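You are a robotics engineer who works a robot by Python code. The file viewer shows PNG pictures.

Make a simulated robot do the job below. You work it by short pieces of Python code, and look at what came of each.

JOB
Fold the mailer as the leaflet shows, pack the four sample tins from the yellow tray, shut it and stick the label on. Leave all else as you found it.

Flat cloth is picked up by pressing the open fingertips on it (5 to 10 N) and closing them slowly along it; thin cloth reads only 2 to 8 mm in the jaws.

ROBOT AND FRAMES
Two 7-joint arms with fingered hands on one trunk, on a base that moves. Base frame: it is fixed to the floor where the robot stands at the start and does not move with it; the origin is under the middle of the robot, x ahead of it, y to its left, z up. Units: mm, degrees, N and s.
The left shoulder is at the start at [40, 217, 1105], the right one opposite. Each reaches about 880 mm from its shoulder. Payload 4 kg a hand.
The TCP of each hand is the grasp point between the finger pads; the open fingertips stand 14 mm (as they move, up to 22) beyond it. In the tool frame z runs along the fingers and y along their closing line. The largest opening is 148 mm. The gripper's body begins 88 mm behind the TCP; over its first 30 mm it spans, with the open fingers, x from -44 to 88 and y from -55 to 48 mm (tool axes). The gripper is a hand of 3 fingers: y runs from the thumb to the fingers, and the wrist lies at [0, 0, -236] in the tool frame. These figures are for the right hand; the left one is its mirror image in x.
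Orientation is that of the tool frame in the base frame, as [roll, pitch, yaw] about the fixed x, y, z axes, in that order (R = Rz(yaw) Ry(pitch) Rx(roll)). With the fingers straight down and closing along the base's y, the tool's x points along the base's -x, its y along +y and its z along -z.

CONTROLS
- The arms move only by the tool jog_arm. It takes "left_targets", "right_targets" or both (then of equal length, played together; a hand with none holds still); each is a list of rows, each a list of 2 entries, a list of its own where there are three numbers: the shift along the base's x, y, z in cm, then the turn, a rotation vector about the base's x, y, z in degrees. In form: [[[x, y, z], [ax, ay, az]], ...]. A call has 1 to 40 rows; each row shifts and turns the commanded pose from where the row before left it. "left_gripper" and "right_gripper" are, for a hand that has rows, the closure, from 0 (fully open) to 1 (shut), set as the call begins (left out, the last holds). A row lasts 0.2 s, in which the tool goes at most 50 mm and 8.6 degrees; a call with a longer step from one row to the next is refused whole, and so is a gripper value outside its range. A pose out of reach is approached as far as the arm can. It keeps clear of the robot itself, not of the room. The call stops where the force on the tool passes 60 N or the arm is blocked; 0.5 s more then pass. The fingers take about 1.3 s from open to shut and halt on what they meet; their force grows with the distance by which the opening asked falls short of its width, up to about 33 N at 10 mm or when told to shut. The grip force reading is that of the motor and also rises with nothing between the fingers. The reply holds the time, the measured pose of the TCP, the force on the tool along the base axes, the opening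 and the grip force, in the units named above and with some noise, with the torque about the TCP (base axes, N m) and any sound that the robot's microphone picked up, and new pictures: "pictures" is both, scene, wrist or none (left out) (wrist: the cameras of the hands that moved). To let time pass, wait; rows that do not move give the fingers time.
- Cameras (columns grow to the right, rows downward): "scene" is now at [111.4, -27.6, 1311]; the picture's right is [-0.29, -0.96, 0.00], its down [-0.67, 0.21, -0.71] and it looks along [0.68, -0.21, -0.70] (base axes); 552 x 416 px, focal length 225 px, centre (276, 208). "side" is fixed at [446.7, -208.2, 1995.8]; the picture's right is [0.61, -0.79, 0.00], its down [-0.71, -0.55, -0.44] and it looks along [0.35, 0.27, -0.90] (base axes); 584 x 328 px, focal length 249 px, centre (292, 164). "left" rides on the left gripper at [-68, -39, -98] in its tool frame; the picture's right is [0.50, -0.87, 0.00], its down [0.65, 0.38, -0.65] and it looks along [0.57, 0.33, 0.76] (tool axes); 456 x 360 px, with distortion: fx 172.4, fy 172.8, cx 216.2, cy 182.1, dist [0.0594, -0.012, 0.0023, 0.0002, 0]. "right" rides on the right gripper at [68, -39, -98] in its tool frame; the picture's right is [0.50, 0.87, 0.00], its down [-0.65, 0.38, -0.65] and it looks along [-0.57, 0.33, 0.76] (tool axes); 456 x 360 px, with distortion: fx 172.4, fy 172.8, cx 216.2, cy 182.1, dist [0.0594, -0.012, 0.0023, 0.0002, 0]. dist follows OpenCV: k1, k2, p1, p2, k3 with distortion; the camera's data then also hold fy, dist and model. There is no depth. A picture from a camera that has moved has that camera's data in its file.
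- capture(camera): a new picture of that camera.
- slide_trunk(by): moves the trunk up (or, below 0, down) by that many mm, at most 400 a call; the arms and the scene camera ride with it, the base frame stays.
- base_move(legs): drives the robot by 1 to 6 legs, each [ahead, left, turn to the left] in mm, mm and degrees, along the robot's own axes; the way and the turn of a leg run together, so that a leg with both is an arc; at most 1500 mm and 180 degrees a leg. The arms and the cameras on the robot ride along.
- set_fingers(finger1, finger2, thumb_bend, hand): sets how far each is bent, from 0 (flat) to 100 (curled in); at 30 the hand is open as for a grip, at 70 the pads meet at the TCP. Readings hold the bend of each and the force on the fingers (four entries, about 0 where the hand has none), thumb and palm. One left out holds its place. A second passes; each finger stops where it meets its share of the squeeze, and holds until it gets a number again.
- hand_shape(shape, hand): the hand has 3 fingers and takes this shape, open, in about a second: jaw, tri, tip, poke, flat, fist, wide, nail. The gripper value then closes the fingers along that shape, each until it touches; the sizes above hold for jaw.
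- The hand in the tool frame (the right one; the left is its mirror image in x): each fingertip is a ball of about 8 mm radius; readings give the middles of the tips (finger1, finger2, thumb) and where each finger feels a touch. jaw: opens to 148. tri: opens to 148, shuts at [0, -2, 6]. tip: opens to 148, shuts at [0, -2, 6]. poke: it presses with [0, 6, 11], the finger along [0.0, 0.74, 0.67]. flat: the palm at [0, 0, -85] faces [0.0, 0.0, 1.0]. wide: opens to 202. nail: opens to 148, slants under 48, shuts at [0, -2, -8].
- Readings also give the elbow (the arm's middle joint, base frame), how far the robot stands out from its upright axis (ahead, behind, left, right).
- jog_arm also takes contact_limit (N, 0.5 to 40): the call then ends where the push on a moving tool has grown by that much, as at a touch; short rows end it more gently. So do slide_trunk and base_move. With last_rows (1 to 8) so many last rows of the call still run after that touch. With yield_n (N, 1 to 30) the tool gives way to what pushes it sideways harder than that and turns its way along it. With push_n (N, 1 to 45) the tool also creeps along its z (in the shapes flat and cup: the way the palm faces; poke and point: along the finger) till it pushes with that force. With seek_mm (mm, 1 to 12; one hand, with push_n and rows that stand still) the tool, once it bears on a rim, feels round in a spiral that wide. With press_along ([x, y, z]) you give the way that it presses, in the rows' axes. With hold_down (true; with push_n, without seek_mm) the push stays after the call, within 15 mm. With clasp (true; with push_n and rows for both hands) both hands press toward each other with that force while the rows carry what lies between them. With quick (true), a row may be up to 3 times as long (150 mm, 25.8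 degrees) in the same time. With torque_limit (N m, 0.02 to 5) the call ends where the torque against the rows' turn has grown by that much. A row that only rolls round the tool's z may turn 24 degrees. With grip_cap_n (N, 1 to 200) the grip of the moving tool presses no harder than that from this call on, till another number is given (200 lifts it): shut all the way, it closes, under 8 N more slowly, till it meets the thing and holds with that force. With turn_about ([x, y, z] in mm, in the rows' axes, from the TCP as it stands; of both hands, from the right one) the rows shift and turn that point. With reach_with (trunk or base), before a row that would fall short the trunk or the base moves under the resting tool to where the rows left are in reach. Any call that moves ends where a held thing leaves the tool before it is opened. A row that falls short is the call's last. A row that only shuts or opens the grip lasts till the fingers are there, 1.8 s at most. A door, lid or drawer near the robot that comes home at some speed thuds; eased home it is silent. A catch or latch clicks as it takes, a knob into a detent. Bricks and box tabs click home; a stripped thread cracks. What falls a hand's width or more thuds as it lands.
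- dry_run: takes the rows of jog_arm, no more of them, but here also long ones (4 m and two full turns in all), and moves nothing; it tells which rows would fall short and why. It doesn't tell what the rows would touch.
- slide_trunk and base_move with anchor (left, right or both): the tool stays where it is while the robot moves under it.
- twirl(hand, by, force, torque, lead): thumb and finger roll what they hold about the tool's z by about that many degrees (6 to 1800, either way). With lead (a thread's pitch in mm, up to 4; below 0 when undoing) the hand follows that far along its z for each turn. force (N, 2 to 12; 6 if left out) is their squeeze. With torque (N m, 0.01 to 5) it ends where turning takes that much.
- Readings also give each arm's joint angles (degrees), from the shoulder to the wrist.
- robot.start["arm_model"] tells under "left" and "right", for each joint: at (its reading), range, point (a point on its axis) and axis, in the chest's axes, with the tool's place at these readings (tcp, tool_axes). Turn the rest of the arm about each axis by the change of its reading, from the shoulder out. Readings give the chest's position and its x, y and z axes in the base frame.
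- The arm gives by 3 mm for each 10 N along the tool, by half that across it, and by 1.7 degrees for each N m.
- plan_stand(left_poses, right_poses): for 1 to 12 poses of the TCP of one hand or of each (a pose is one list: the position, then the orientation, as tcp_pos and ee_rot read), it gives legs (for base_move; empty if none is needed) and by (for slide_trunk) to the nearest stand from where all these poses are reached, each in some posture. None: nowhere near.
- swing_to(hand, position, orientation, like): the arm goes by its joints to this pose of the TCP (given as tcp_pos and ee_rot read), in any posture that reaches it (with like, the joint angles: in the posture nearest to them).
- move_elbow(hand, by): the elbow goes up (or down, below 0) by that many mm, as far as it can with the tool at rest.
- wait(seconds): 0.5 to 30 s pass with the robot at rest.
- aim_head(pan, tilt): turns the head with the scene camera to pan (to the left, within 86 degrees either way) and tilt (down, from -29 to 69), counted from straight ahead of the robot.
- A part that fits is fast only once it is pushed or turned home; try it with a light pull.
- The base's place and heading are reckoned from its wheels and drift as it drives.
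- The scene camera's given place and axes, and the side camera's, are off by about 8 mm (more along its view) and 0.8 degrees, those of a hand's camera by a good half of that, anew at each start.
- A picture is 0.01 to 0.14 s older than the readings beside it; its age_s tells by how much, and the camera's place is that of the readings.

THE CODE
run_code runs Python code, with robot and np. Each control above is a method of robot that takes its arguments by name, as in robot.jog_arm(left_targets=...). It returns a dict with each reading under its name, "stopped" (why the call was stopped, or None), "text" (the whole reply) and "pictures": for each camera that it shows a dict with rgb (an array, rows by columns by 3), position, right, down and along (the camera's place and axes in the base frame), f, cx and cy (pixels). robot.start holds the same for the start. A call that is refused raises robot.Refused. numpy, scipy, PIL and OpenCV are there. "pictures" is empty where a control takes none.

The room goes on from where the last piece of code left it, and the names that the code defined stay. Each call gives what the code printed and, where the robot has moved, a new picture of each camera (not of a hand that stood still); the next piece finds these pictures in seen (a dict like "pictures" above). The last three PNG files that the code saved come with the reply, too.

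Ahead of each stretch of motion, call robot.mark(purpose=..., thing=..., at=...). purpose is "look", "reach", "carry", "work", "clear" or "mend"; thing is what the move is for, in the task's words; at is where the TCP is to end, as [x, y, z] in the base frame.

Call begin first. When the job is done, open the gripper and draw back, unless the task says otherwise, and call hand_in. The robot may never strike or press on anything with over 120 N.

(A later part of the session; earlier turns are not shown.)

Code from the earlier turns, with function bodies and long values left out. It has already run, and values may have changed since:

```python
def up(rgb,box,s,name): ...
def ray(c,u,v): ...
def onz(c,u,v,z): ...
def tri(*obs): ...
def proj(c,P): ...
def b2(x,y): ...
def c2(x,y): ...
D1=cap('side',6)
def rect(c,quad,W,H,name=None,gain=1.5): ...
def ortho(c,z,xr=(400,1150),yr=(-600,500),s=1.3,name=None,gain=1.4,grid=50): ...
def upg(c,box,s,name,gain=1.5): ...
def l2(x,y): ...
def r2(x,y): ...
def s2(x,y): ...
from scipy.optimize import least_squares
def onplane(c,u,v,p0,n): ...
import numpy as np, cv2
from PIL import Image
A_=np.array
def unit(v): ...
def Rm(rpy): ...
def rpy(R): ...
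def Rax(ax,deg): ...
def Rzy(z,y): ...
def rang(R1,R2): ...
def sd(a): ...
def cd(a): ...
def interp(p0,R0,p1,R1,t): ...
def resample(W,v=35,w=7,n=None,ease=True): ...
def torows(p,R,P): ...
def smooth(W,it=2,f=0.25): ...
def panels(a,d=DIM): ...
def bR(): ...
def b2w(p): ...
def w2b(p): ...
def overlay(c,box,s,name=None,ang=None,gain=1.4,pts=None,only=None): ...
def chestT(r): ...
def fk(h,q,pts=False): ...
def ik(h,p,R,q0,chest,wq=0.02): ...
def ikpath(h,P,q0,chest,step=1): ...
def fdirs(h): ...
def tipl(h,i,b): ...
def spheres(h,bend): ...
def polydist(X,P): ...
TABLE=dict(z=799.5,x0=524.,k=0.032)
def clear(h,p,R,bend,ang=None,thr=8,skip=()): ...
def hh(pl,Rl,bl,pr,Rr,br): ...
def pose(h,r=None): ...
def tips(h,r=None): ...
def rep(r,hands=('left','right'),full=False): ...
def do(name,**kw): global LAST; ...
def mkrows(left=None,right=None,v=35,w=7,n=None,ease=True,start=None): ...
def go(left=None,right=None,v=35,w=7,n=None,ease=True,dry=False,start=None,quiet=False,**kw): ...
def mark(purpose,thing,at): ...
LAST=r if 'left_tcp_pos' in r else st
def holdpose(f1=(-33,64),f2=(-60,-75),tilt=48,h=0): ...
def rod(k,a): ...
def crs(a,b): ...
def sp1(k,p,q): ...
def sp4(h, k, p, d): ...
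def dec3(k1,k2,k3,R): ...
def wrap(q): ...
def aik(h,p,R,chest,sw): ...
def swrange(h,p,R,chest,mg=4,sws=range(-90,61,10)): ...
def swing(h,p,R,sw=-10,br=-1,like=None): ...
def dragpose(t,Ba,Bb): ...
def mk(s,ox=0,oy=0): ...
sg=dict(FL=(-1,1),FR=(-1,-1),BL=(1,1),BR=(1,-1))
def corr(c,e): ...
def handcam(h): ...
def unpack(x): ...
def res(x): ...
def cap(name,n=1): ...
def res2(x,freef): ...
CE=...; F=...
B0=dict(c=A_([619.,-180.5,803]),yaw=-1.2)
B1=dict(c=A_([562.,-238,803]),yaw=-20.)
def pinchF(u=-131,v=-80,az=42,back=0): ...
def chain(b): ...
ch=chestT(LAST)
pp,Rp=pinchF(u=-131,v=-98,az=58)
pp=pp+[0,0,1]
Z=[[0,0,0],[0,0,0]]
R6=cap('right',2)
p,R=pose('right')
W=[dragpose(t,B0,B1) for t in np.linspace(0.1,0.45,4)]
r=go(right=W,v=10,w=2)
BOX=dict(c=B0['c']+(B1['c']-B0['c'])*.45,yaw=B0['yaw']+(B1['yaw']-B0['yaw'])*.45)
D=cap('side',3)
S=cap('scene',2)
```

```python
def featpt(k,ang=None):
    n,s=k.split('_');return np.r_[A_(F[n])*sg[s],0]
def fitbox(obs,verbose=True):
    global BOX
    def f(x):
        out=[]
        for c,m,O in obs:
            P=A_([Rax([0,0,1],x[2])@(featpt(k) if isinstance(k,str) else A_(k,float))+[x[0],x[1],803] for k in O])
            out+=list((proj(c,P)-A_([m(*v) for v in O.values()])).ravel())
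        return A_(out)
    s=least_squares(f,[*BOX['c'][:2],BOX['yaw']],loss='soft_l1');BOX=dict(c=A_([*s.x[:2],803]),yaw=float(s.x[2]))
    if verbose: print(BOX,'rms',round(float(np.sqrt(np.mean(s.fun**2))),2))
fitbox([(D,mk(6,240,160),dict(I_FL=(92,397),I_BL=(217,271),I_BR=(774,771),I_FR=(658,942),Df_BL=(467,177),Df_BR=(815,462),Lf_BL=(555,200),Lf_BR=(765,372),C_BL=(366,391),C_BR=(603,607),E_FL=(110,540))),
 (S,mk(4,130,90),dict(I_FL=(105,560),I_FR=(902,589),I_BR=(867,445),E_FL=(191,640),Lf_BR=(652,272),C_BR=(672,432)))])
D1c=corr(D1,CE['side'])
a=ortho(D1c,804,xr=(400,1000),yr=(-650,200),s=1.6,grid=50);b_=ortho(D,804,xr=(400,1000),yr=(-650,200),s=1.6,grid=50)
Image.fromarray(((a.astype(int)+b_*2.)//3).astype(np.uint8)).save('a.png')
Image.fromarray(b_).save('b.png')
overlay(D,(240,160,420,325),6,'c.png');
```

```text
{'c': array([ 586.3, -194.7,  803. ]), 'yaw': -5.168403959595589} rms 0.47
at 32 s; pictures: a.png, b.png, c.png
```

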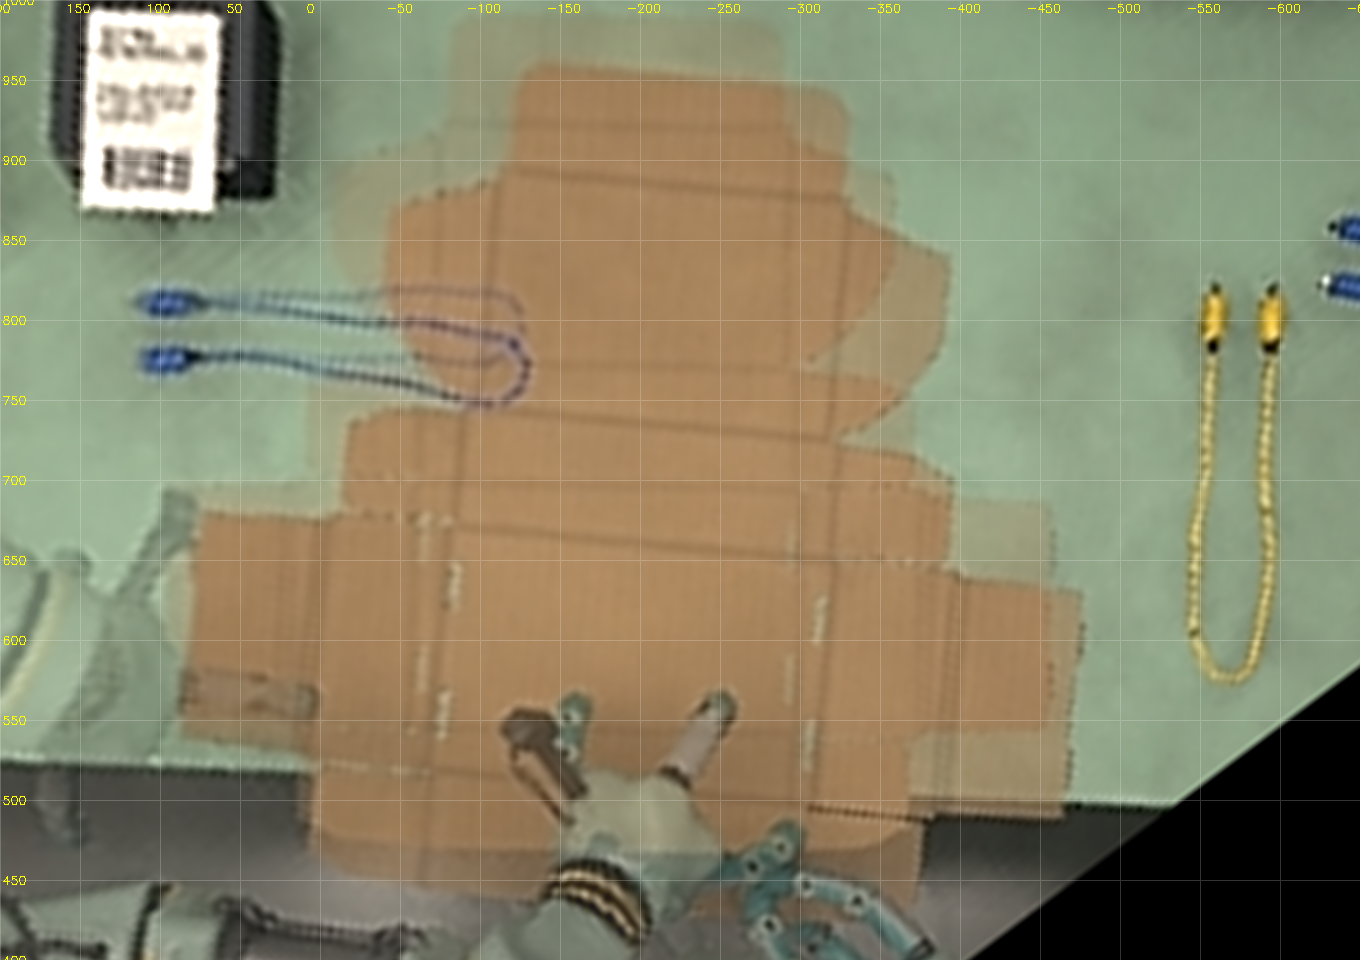

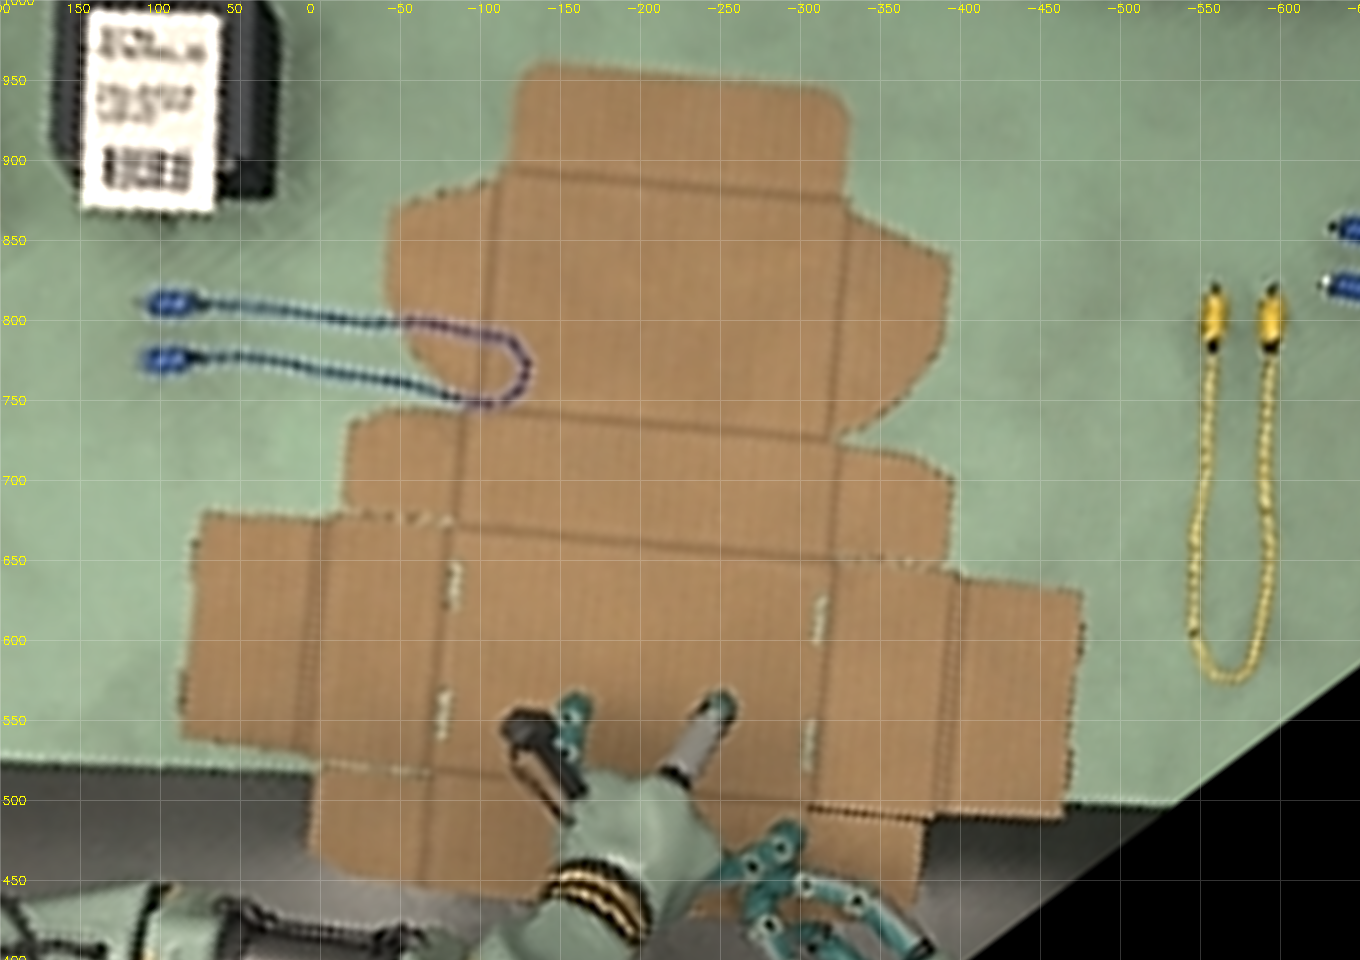

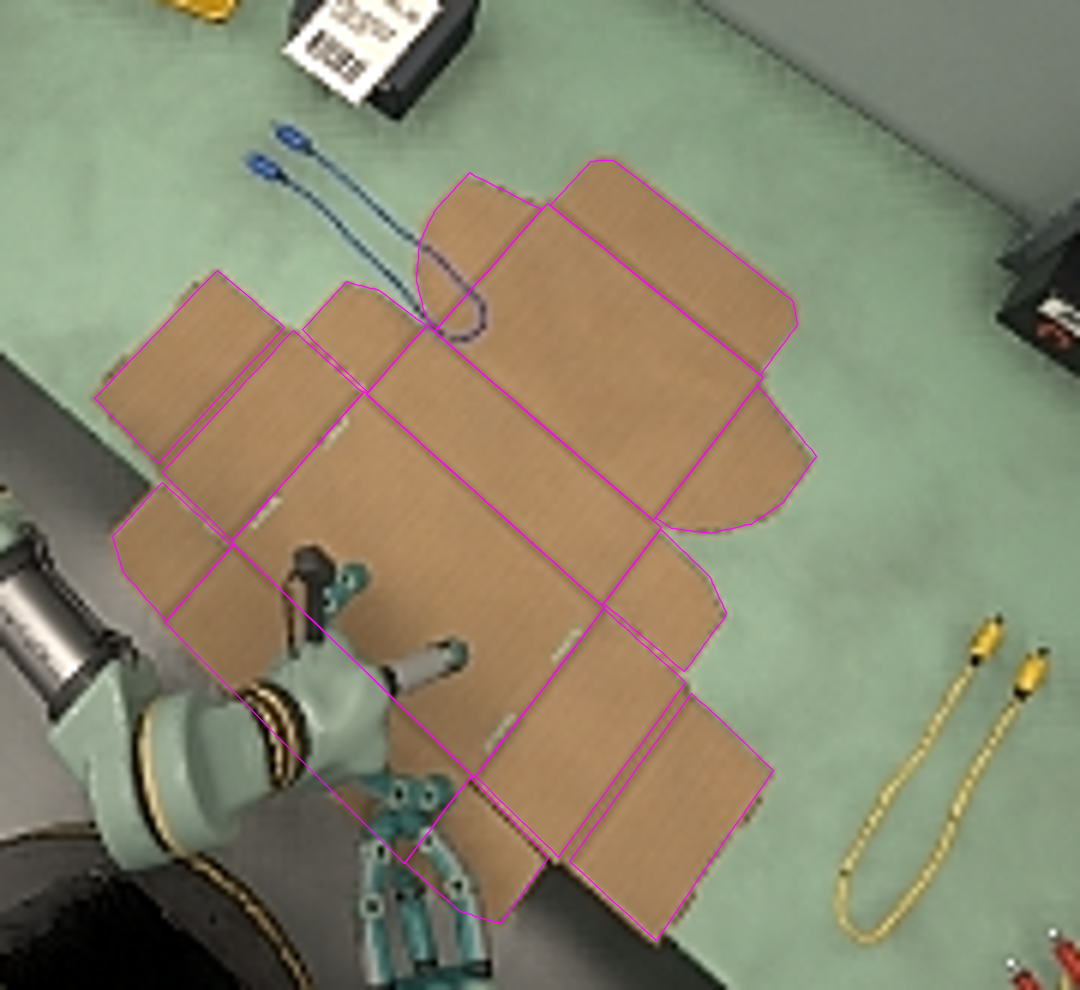

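```python
Bn=dict(BOX);B1=dict(c=A_([560.,-240,803]),yaw=-20.)
def boxat(t,Ba,Bb): return dict(c=Ba['c']+(Bb['c']-Ba['c'])*t,yaw=Ba['yaw']+(Bb['yaw']-Ba['yaw'])*t)
def inbox(Bx,q): return Bx['c']+Rax([0,0,1],Bx['yaw'])@A_(q,float)
p,R=pose('right');pb=w2b(p);Rb=bR().T@R;print(pb)
pl,Rl=pose('left');t1=A_(LAST['left_fingertips'][0])
def lp(Bx,gap=0,h=1): return inbox(Bx,[-150.6-8.5-gap,95,h])-Rl@t1,Rl
WL=smooth([(pl,Rl),lp(Bn,12,45),lp(Bn,10,1),lp(Bn,2,1)])[1:]
WL2=[lp(boxat(t,Bn,B1)) for t in np.linspace(0.2,1,5)]
WR2=[dragpose(t,Bn,B1) for t in np.linspace(0.2,1,5)]
PP=go(left=WL+WL2,dry=True)['left']
for P in PP: print(P[0],hh(*P,(30,30,68),p,R,(70,70,70)),clear('left',*P,(30,30,68)))
print(hh(*WL2[-1],(30,30,68),*WR2[-1],(70,70,70)))
go(right=WR2,dry=True);
```

```text
[-134.8 -102.8    4.8]
dry 7 rows: left hand would fall short: row 4, 5 (row 4: joint 4 at its end (1 is at the shoulder); short by 24.0 mm and 0.0 degrees; the last pose is in reach with the trunk moved by 50.0 mm; with reach_with the robot looks for a place from which the rows are in reach)
left fingertips at the last pose, as now bent (base frame): [[443.0, -97.0, 803.0], [370.0, -219.0, 803.0], [437.0, -176.0, 842.0]]
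[ 522.  -229.5  902.6] (41, 'tip1', 'f1.2') {}
[ 493.2 -211.4  897.5] (36, 'tip1', 'f0.2') {}
[ 464.5 -193.3  892.4] (40, 'tip1', 'f0.1') {}
[ 436.1 -175.5  884.9] (53, 'tip1', 'f0.1') {}
[ 411.  -159.5  869.2] (72, 'tip1', 'f0.1') {}
[ 414.4 -158.3  838.3] (75, 'tip1', 'f0.1') {'F:tip0': 4.8}
[ 426.1 -169.3  838.3] (62, 'tip1', 'f0.1') {'F:f0.2': -1.8, 'F:tip0': -7.5}
(50, 'tip1', 'f0.2')
dry 4 rows: every row is in reach
right fingertips at the last pose, as now bent (base frame): [[399.0, -284.0, 811.0], [404.0, -292.0, 811.0], [402.0, -287.0, 798.0]]
at 32 s; pictures: scene, side
```

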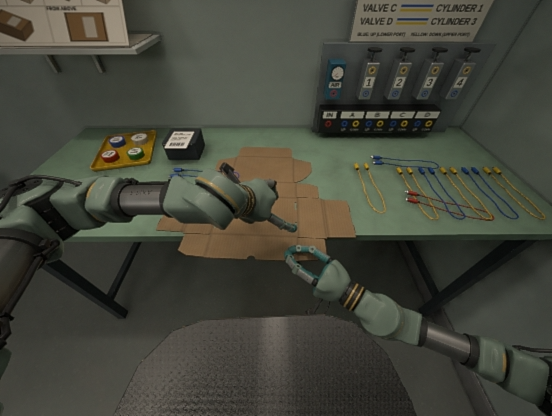

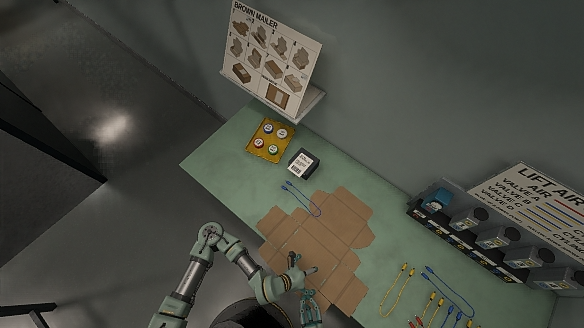

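```python
pl,Rl0=pose('left');Rl=Rax(Rl0[:,0],18)@Rl0
if Rl[2,2]>Rl0[2,2]: Rl=Rax(Rl0[:,0],-18)@Rl0
print(Rl[:,2].round(2).tolist())
WL=smooth([(pl,Rl0),lp(Bn,13,35),lp(Bn,10,1),lp(Bn,4,1)])[1:]
WL2=[lp(boxat(t,Bn,B1)) for t in np.linspace(0.2,1,5)]
rows,PP=mkrows(left=WL+WL2,v=22);d=robot.dry_run(**rows);print(d['text'])
for P in PP['left']: print(P[0],hh(*P,(30,30,68),p,R,(70,70,70)),clear('left',*P,(30,30,68)))
if 'every row is in reach' in d['text']:
    mark('reach','mailer front edge',WL[-1][0])
    r=go(left=WL,v=22)
    L6=cap('left',2);overlay(L6,(0,0,456,360),2.5,'a.png');R6=cap('right',2);overlay(R6,(100,0,400,300),3.5,'b.png',gain=2,pts=tips('left'))
```

```text
[0.43, -0.26, -0.87]
every row is in reach
left fingertips at the last pose, as now bent (base frame): [[443.0, -97.0, 803.0], [370.0, -219.0, 803.0], [446.0, -182.0, 829.0]]
[ 527.6 -233.   902.1] (42, 'tip1', 'f1.2') {}
[ 509.9 -221.9  896. ] (36, 'tip1', 'f0.2') {}
[ 492.2 -210.8  890. ] (32, 'tip1', 'f0.2') {}
[ 474.5 -199.8  883.9] (35, 'tip1', 'f0.1') {}
[ 457.  -188.8  877.2] (42, 'tip1', 'f0.1') {}
[ 439.7 -177.9  870. ] (53, 'tip1', 'f0.1') {}
[ 423.4 -167.5  860. ] (67, 'tip1', 'f0.1') {}
[ 416.6 -162.6  842.1] (75, 'tip1', 'f0.1') {}
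[ 428.3 -165.1  829.5] (72, 'tip1', 'f0.1') {'F:f0.2': 2.9, 'F:tip0': -1.2}
[ 434.3 -174.2  829.5] (62, 'tip1', 'f0.1') {'F:f0.2': -1.8, 'F:tip0': -7.5}
t 34.2 stopped: None
  left p [424.0, -163.2, 828.3] rot [-150.1, 0.1, -120.8] F [1.2, 0.5, 0.9] T [0.02, -0.01, 0.0] w 73.7 gf 0.1 bend [30.0, 30.0, 69.0] ff [0.0, 0.1, 0.0, 0.1, 0.1, 0.1]
    q [77.7, 33.0, -92.8, 140.0, 78.5, -102.3, -71.1] elbow [373.1, 170.5, 1031.9] tips(box) [[-162.9, 95.1, -0.1], [-224.7, -33.3, 0.5], [-152.5, 10.9, 25.7]]
  >> right_touch: [-, -, [0.2, -4.1, 5.2]]
  >> left joints allow a turn about the tool's z of: [130.0, -240.0]
at 34 s; pictures: scene, left, side, a.png, b.png
```

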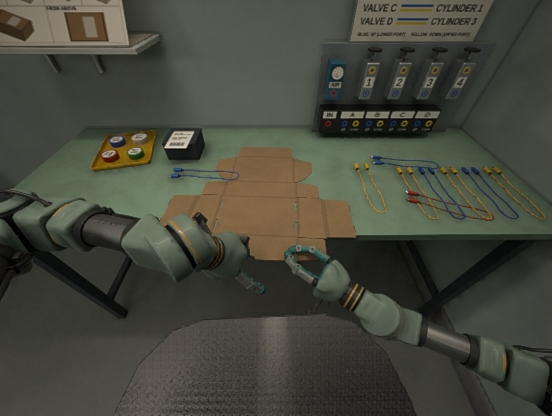

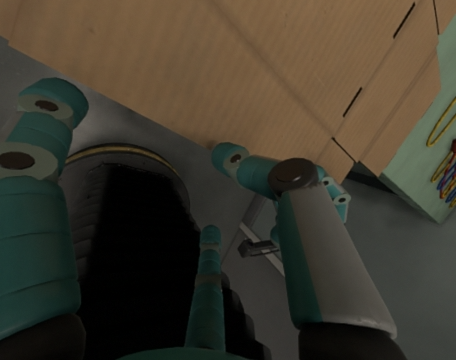

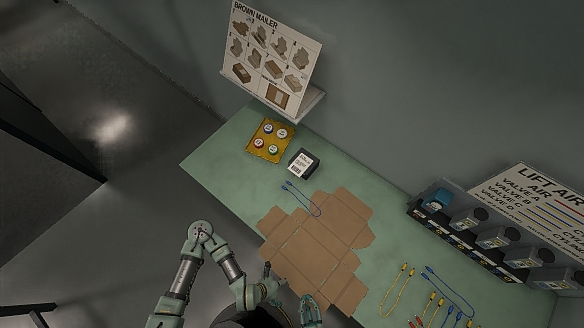

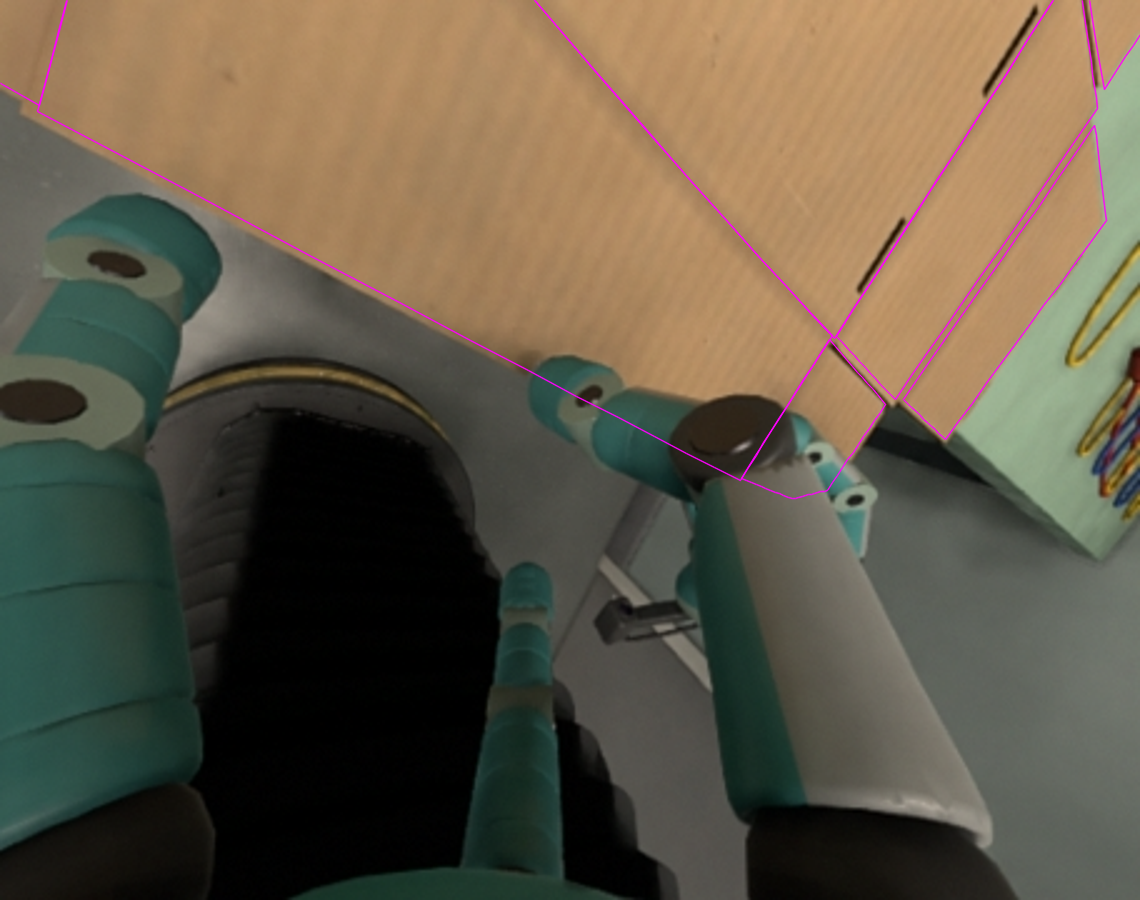

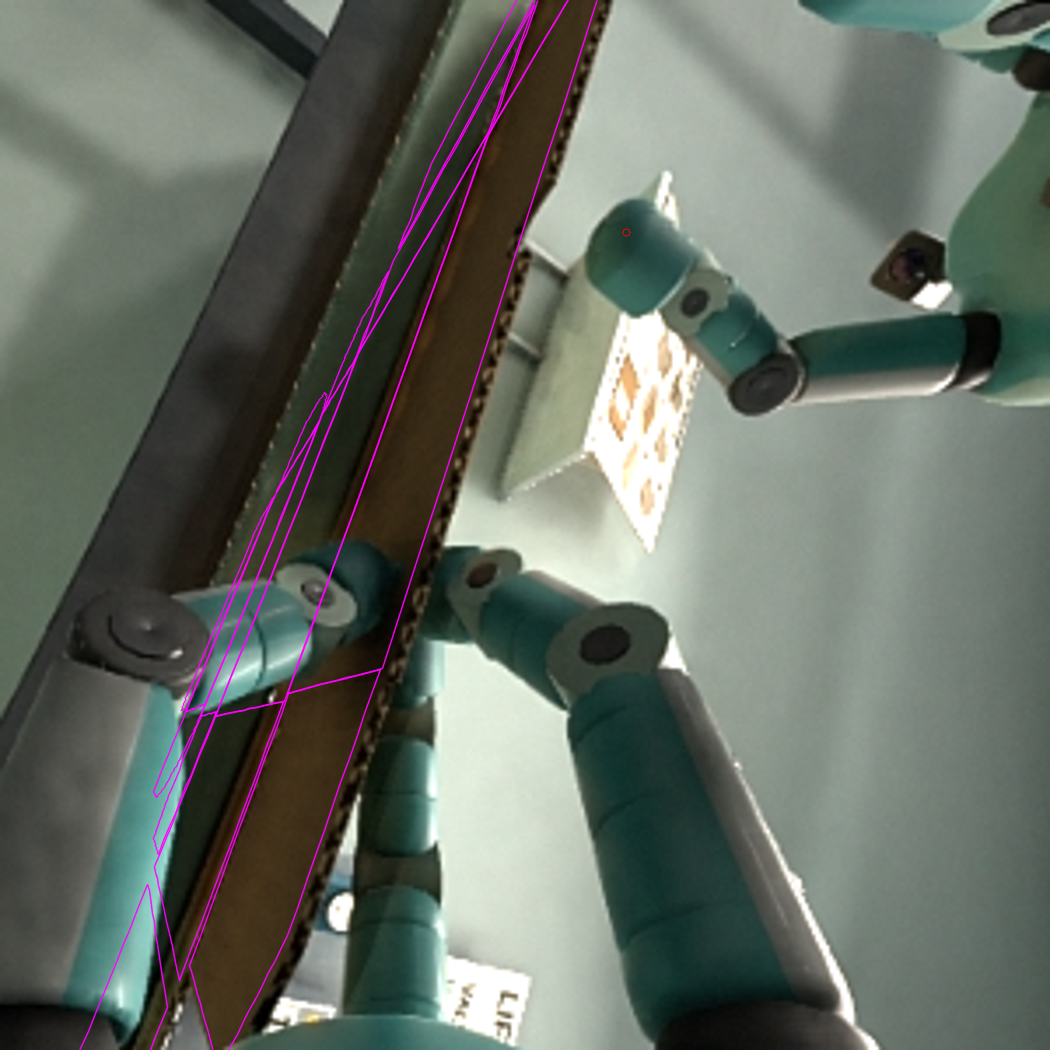

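```python
WL2=[lp(boxat(t,Bn,B1),0,2.5) for t in np.linspace(0.1,1,10)]
WR2=[dragpose(t,Bn,B1) for t in np.linspace(0.1,1,10)]
rows=dict(left_targets=torows(*pose('left'),WL2),right_targets=torows(*pose('right'),WR2))
d=robot.dry_run(**rows);print(d['text'])
if 'every row is in reach' in d['text']:
    mark('work','mailer',WR2[-1][0])
    r=do('jog_arm',**rows);rep(r)
BOX=dict(B1)
D=cap('side',3);S=cap('scene',2);L6=cap('left',2)
overlay(D,(240,160,420,328),6,'a.png');overlay(S,(130,90,430,330),4,'b.png');overlay(L6,(0,0,456,360),2.5,'c.png');
```

```text
every row is in reach
left fingertips at the last pose, as now bent (base frame): [[442.0, -97.0, 805.0], [370.0, -219.0, 805.0], [445.0, -182.0, 832.0]]
right fingertips at the last pose, as now bent (base frame): [[399.0, -284.0, 811.0], [405.0, -292.0, 811.0], [403.0, -288.0, 798.0]]
t 36.5 stopped: None
  left p [433.2, -174.4, 830.3] rot [-150.1, 0.1, -120.8] F [-0.4, 0.5, -0.9] T [-0.02, 0.02, 0.03] w 73.6 gf 0.2 bend [30.0, 30.0, 69.0] ff [0.3, 0.0, 0.1, 0.1, 0.0, 0.1]
    q [78.3, 31.3, -92.4, 137.4, 79.3, -101.6, -72.1] elbow [379.5, 161.8, 1039.3] tips(box) [[-152.8, 84.8, 1.9], [-214.5, -43.6, 2.5], [-142.3, 0.5, 27.7]]
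  right p [399.0, -289.5, 807.1] rot [89.8, -0.1, 123.5] F [0.5, -0.1, -0.3] T [-0.02, -0.01, 0.08] w 4.2 gf 33.2 bend [71.0, 71.0, 68.0] ff [0.1, 0.0, 0.0, 0.1, 30.1, 0.0]
    q [5.6, 45.8, -63.8, 131.6, -54.6, -43.0, 100.3] elbow [96.8, -679.0, 831.9] tips(box) [[-178.1, -104.9, 8.0], [-171.4, -112.5, 7.8], [-174.0, -107.7, -4.9]]
  >> right_touch: [-, -, [-0.2, -3.5, 4.9]]
  >> left joints allow a turn about the tool's z of: [100.0, -240.0]
  >> right joints allow a turn about the tool's z of: [30.0, -310.0]
at 37 s; pictures: scene, right, left, side, a.png, b.png, c.png
```

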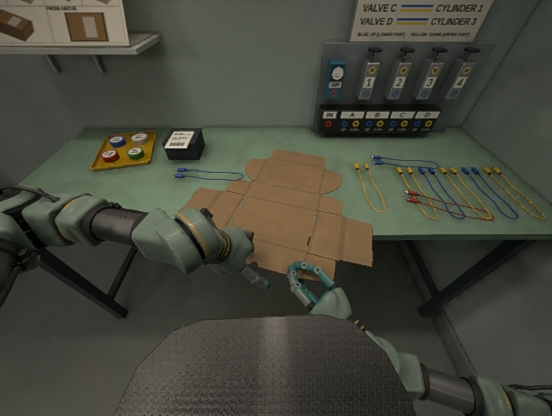

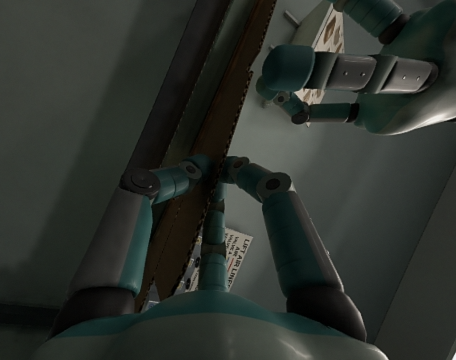

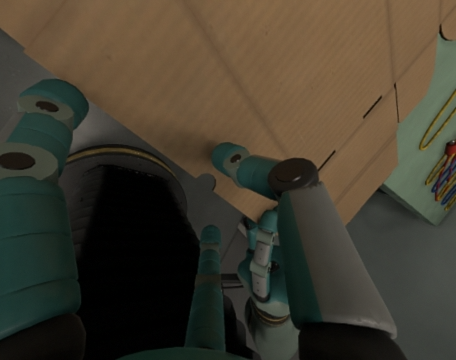

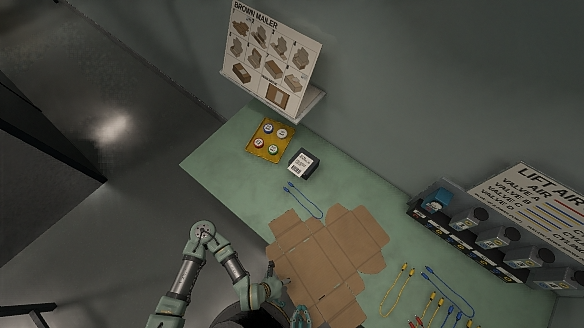

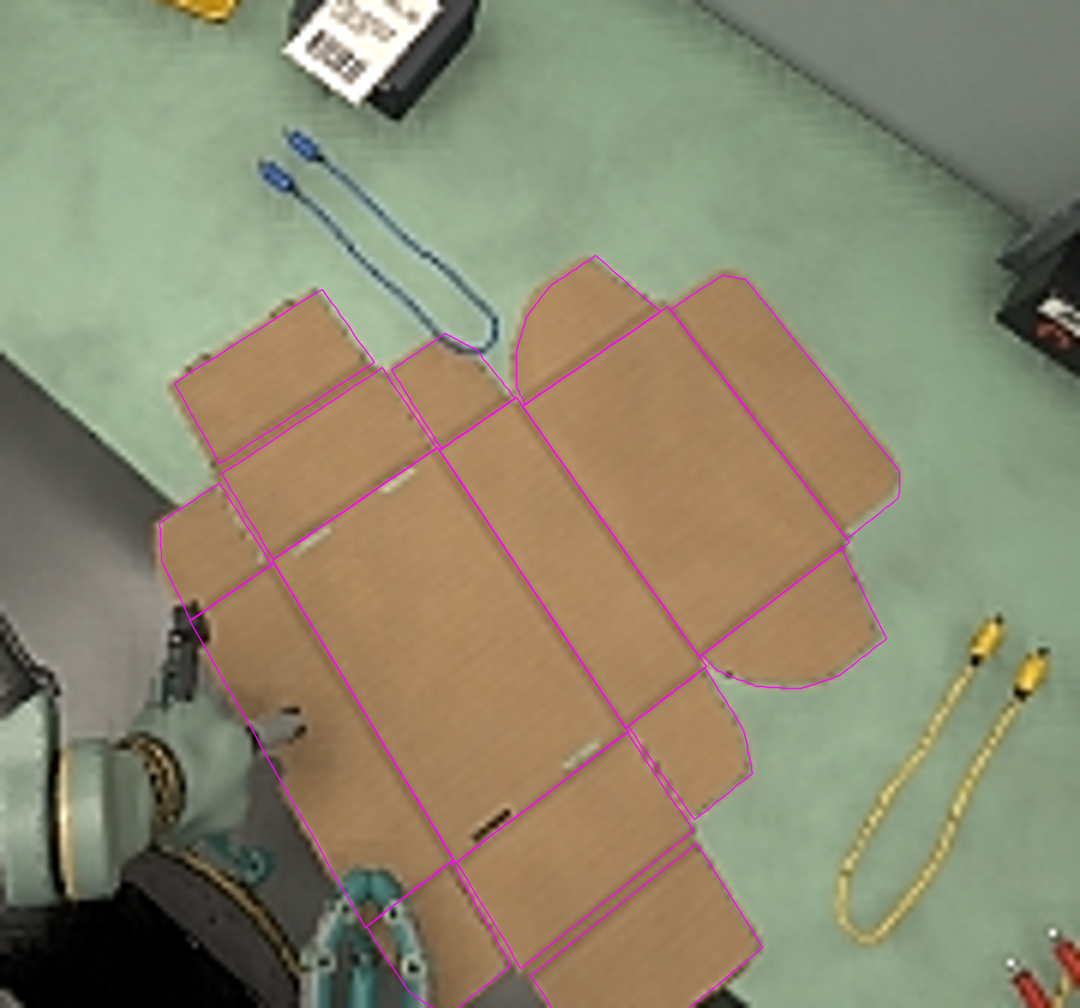

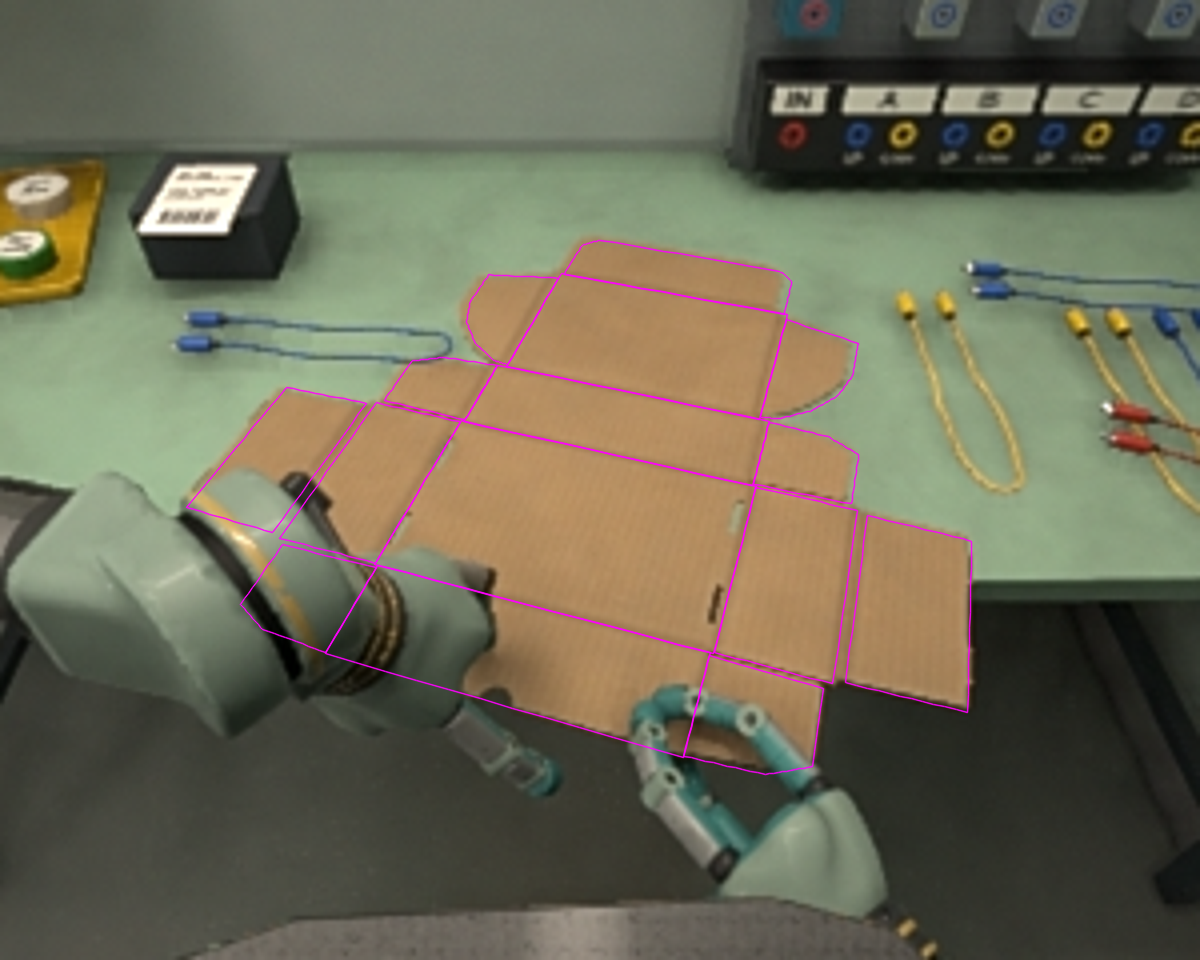

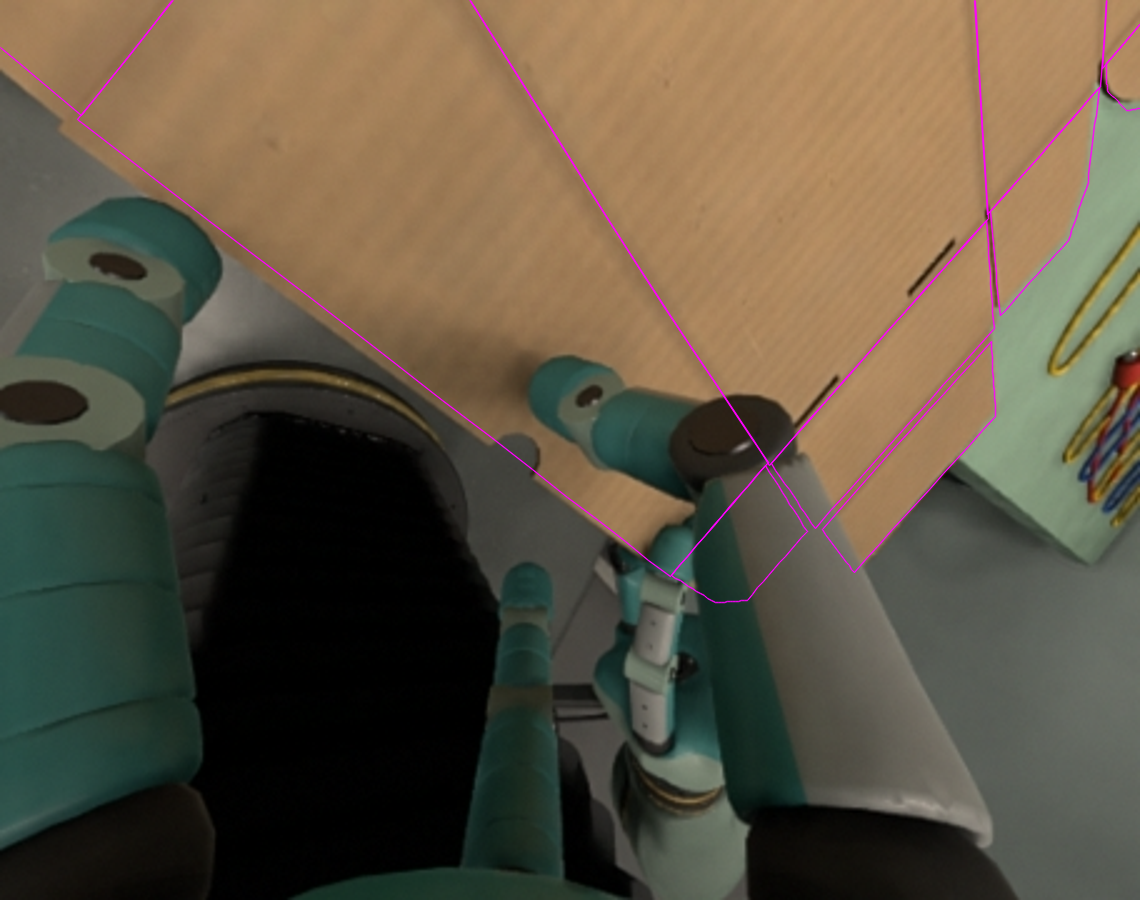

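```python
fitbox([(D,mk(6,240,160),dict(I_FL=(170,387),I_BL=(319,290),I_BR=(763,943),Df_BL=(592,256),Df_BR=(884,637),Lf_BL=(669,302),Lf_BR=(849,537),C_BL=(436,448),C_BR=(627,729),E_FL=(155,525))),
 (S,mk(4,130,90),dict(I_FR=(967,711),I_BR=(970,540),I_BL=(284,388),Lf_BR=(783,314),C_BR=(752,486),C_FR=(709,653)))])
D=cap('side',8);S=cap('scene',8)
ortho(D,804,xr=(680,880),yr=(-220,130),s=4,grid=20,name='a.png');ortho(D1c,804,xr=(680,880),yr=(-220,130),s=4,grid=20,name='b.png');ortho(S,804,xr=(680,880),yr=(-220,130),s=4,grid=20,name='c.png');
```

```text
{'c': array([ 559.5, -239.2,  803. ]), 'yaw': -19.669847906600204} rms 0.34
at 37 s; pictures: a.png, b.png, c.png
```

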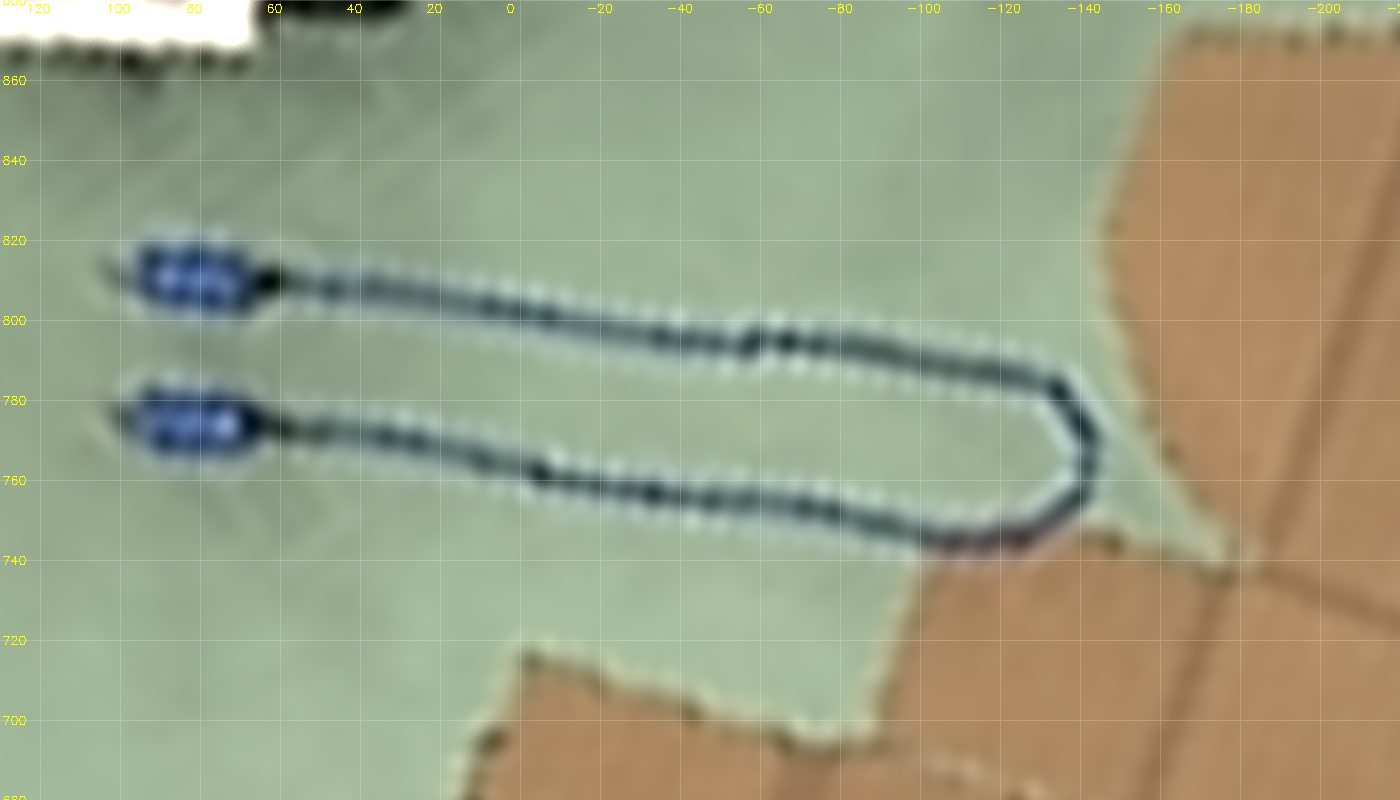

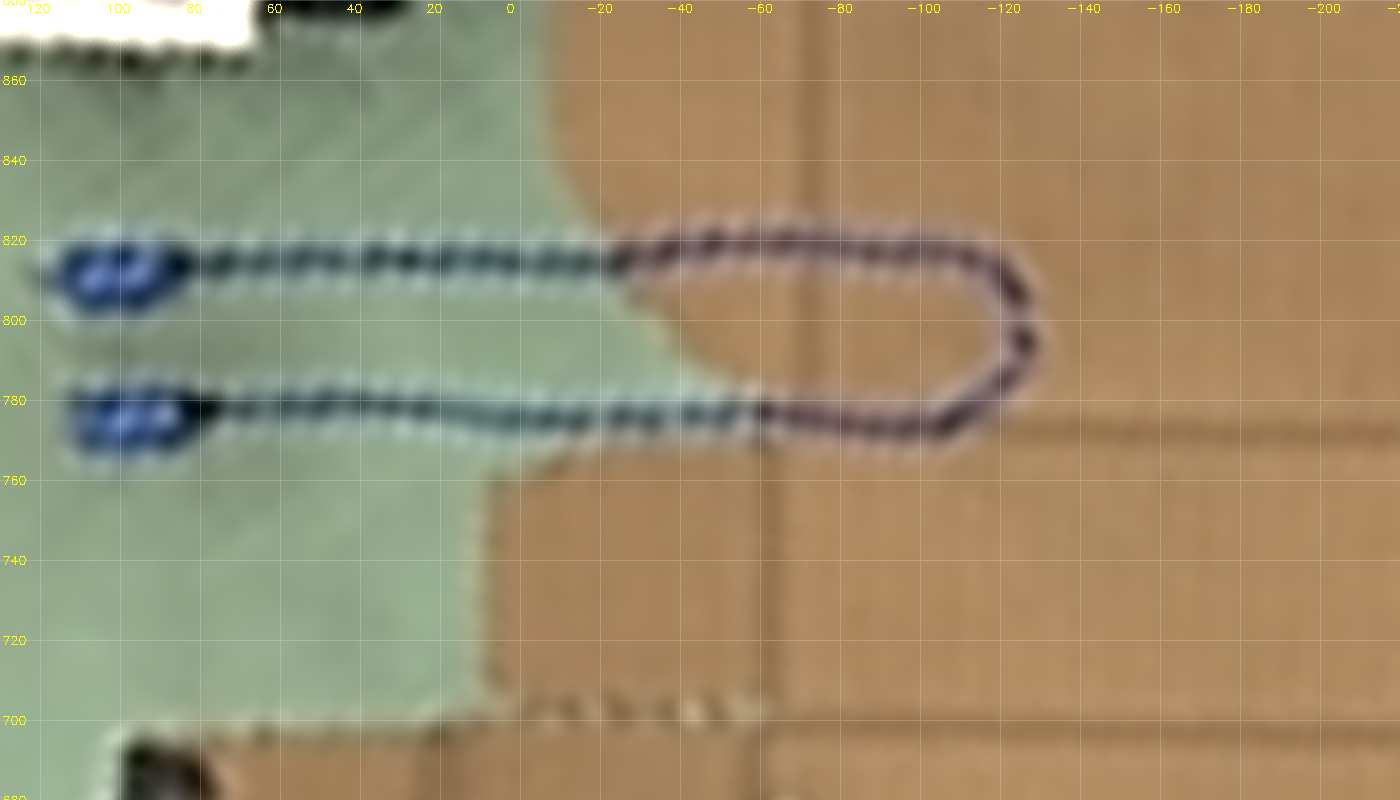

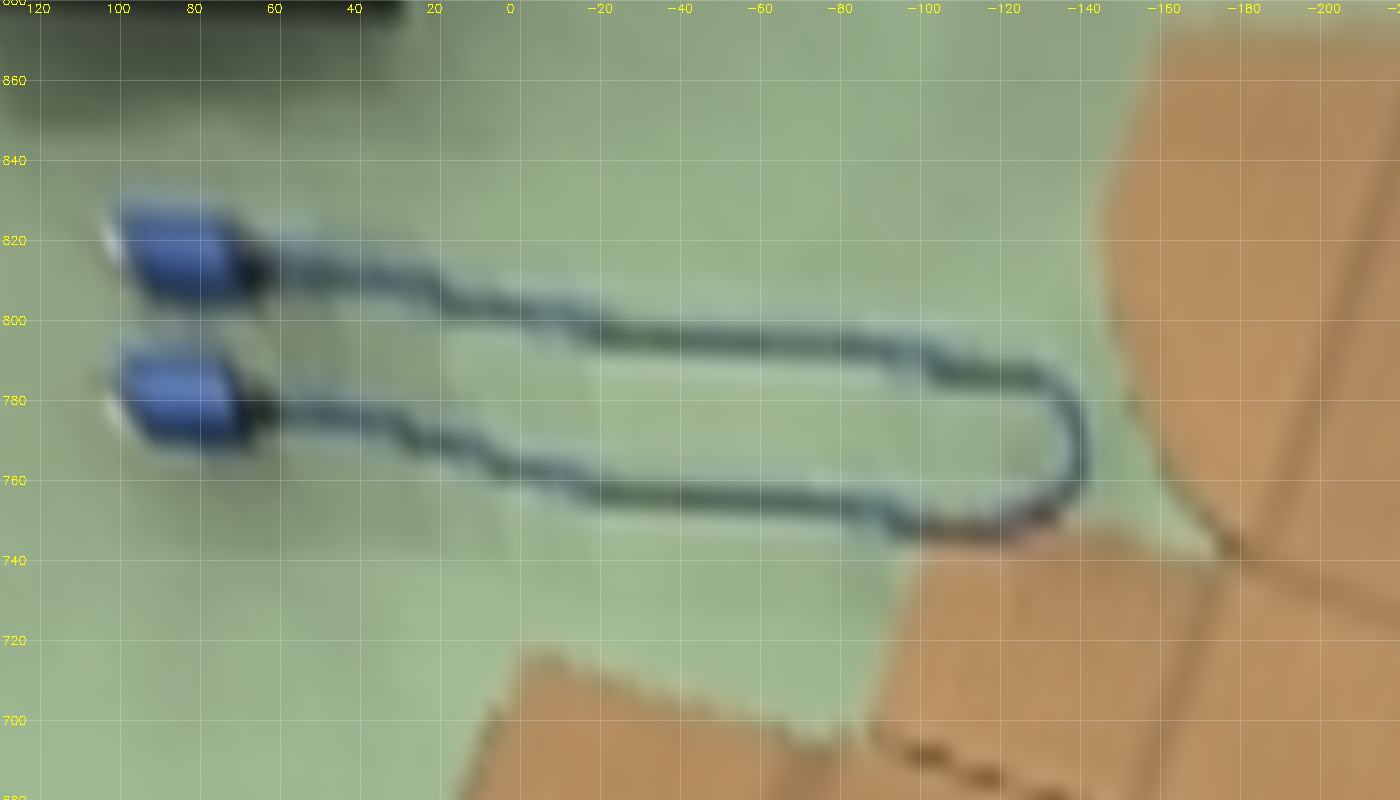

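```python
B2=dict(c=A_([552.5,-239.5,803]),yaw=-19.7)
EDGE=unit([TABLE['k'],1,0]);EP=A_([TABLE['x0']+TABLE['k']*-240,-240,TABLE['z']])
def lever(Bx,beta):
    Q=Rax(EDGE,-beta);return dict(c=EP+Q@(Bx['c']-EP),yaw=Bx['yaw'],R=Q@Rax([0,0,1],Bx['yaw']))
def thumbpose(tipb,az,el,roll,bt=64,h='right'):
    # tip of thumb at tipb (flat box frame B2), tool z azimuth az (box), pointing el down, roll about z
    z=A_([cd(az)*cd(el),sd(az)*cd(el),-sd(el)]);R=Rzy(z,[0,0,1]);R=Rax([0,0,1],B2['yaw'])@R@Rax([0,0,1],roll)
    return inbox(B2,tipb)-R@tipl(h,2,bt),R
for beta,sag in ((14,0),(14,-10)):
  BOX=lever(B2,beta);ANG={'B':sag}
  print('heights',{k:round(b2w(P).min(0)[2]-801.3) for k,P in panels(ANG).items() if k in('B','BR','DR','lid','tuck')})
  for u,v,az,el in ((185,-100,90,27),(185,-100,105,27),(175,-100,105,27),(175,-95,110,27),(195,-100,100,27),(175,-100,110,33)):
    p,R=thumbpose([u,v,9.5],az,el,0)
    print(beta,sag,u,v,az,el,clear('right',p,R,(25,25,64),thr=7))
ch=chestT(LAST);p,R=thumbpose([180,-100,9.5],105,27,0);print(p,p-236*R[:,2],swrange('right',p,R,ch))
BOX=dict(B2);ANG={}
```

```text
heights {'B': 21, 'BR': 16, 'lid': 38, 'tuck': 73, 'DR': 39}
14 0 185 -100 90 27 {'lid:f1.1': 6.8, 'lid:f1.2': -3.0, 'lid:tip1': -5.0, 'table:f2.1': 1.1, 'table:f2.2': 3.1, 'table:tip2': 3.2}
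14 0 185 -100 105 27 {'lid:f1.1': 5.6, 'lid:f1.2': -2.8, 'lid:tip1': -4.5, 'DR:palm': 5.5, 'DR:body-120': 6.3, 'table:f2.1': 1.1, 'table:f2.2': 3.1, 'table:tip2': 3.2}
14 0 175 -100 105 27 {'lid:f1.2': -0.5, 'lid:tip1': -2.2, 'table:f2.1': 1.1, 'table:f2.2': 3.1, 'table:tip2': 3.2}
14 0 175 -95 110 27 {'lid:f1.2': -0.6, 'lid:tip1': -2.1, 'DR:f2.0': 3.9, 'DR:palm': -1.2, 'DR:body-120': 2.6, 'table:f2.1': 1.1, 'table:f2.2': 3.1, 'table:tip2': 3.2}
14 0 195 -100 100 27 {'lid:f1.1': 3.6, 'lid:f1.2': -5.3, 'lid:tip1': -7.1, 'DR:palm': 7.0, 'table:f2.1': 1.1, 'table:f2.2': 3.1, 'table:tip2': 3.2}
14 0 175 -100 110 33 {'lid:f1.2': -2.2, 'lid:tip1': -4.3, 'DR:f2.0': -1.8, 'DR:palm': 4.3, 'table:f2.1': 6.6, 'table:f2.2': 3.7, 'table:tip2': 3.2}
heights {'B': 21, 'BR': 16, 'lid': 26, 'tuck': 34, 'DR': 24}
14 -10 185 -100 90 27 {'lid:f2.2': 6.6, 'DR:f2.0': -1.5, 'DR:f2.1': 3.9, 'DR:f2.2': 4.3, 'table:f2.1': 1.1, 'table:f2.2': 3.1, 'table:tip2': 3.2}
14 -10 185 -100 105 27 {'lid:f2.2': 6.7, 'DR:f2.0': -5.8, 'DR:f2.1': 4.4, 'DR:f2.2': 4.7, 'table:f2.1': 1.1, 'table:f2.2': 3.1, 'table:tip2': 3.2}
14 -10 175 -100 105 27 {'lid:f2.2': 6.1, 'DR:f2.0': -4.5, 'DR:f2.1': 3.9, 'DR:f2.2': 4.2, 'table:f2.1': 1.1, 'table:f2.2': 3.1, 'table:tip2': 3.2}
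14 -10 175 -95 110 27 {'lid:f2.2': 6.0, 'DR:f2.0': -9.9, 'DR:f2.1': 4.5, 'DR:f2.2': 4.7, 'table:f2.1': 1.1, 'table:f2.2': 3.1, 'table:tip2': 3.2}
14 -10 195 -100 100 27 {'DR:f2.0': -5.4, 'DR:f2.1': 4.8, 'DR:f2.2': 5.2, 'table:f2.1': 1.1, 'table:f2.2': 3.1, 'table:tip2': 3.2}
14 -10 175 -100 110 33 {'lid:f2.2': 4.8, 'DR:f2.0': -10.9, 'DR:f2.1': -1.1, 'DR:f2.2': 1.8, 'table:f2.1': 6.6, 'table:f2.2': 3.7, 'table:tip2': 3.2}
[ 688.3 -393.6  834.3] [ 671.1 -603.2  941.4] + ................  - ................
at 37 s; pictures: none, as the robot has not moved
```

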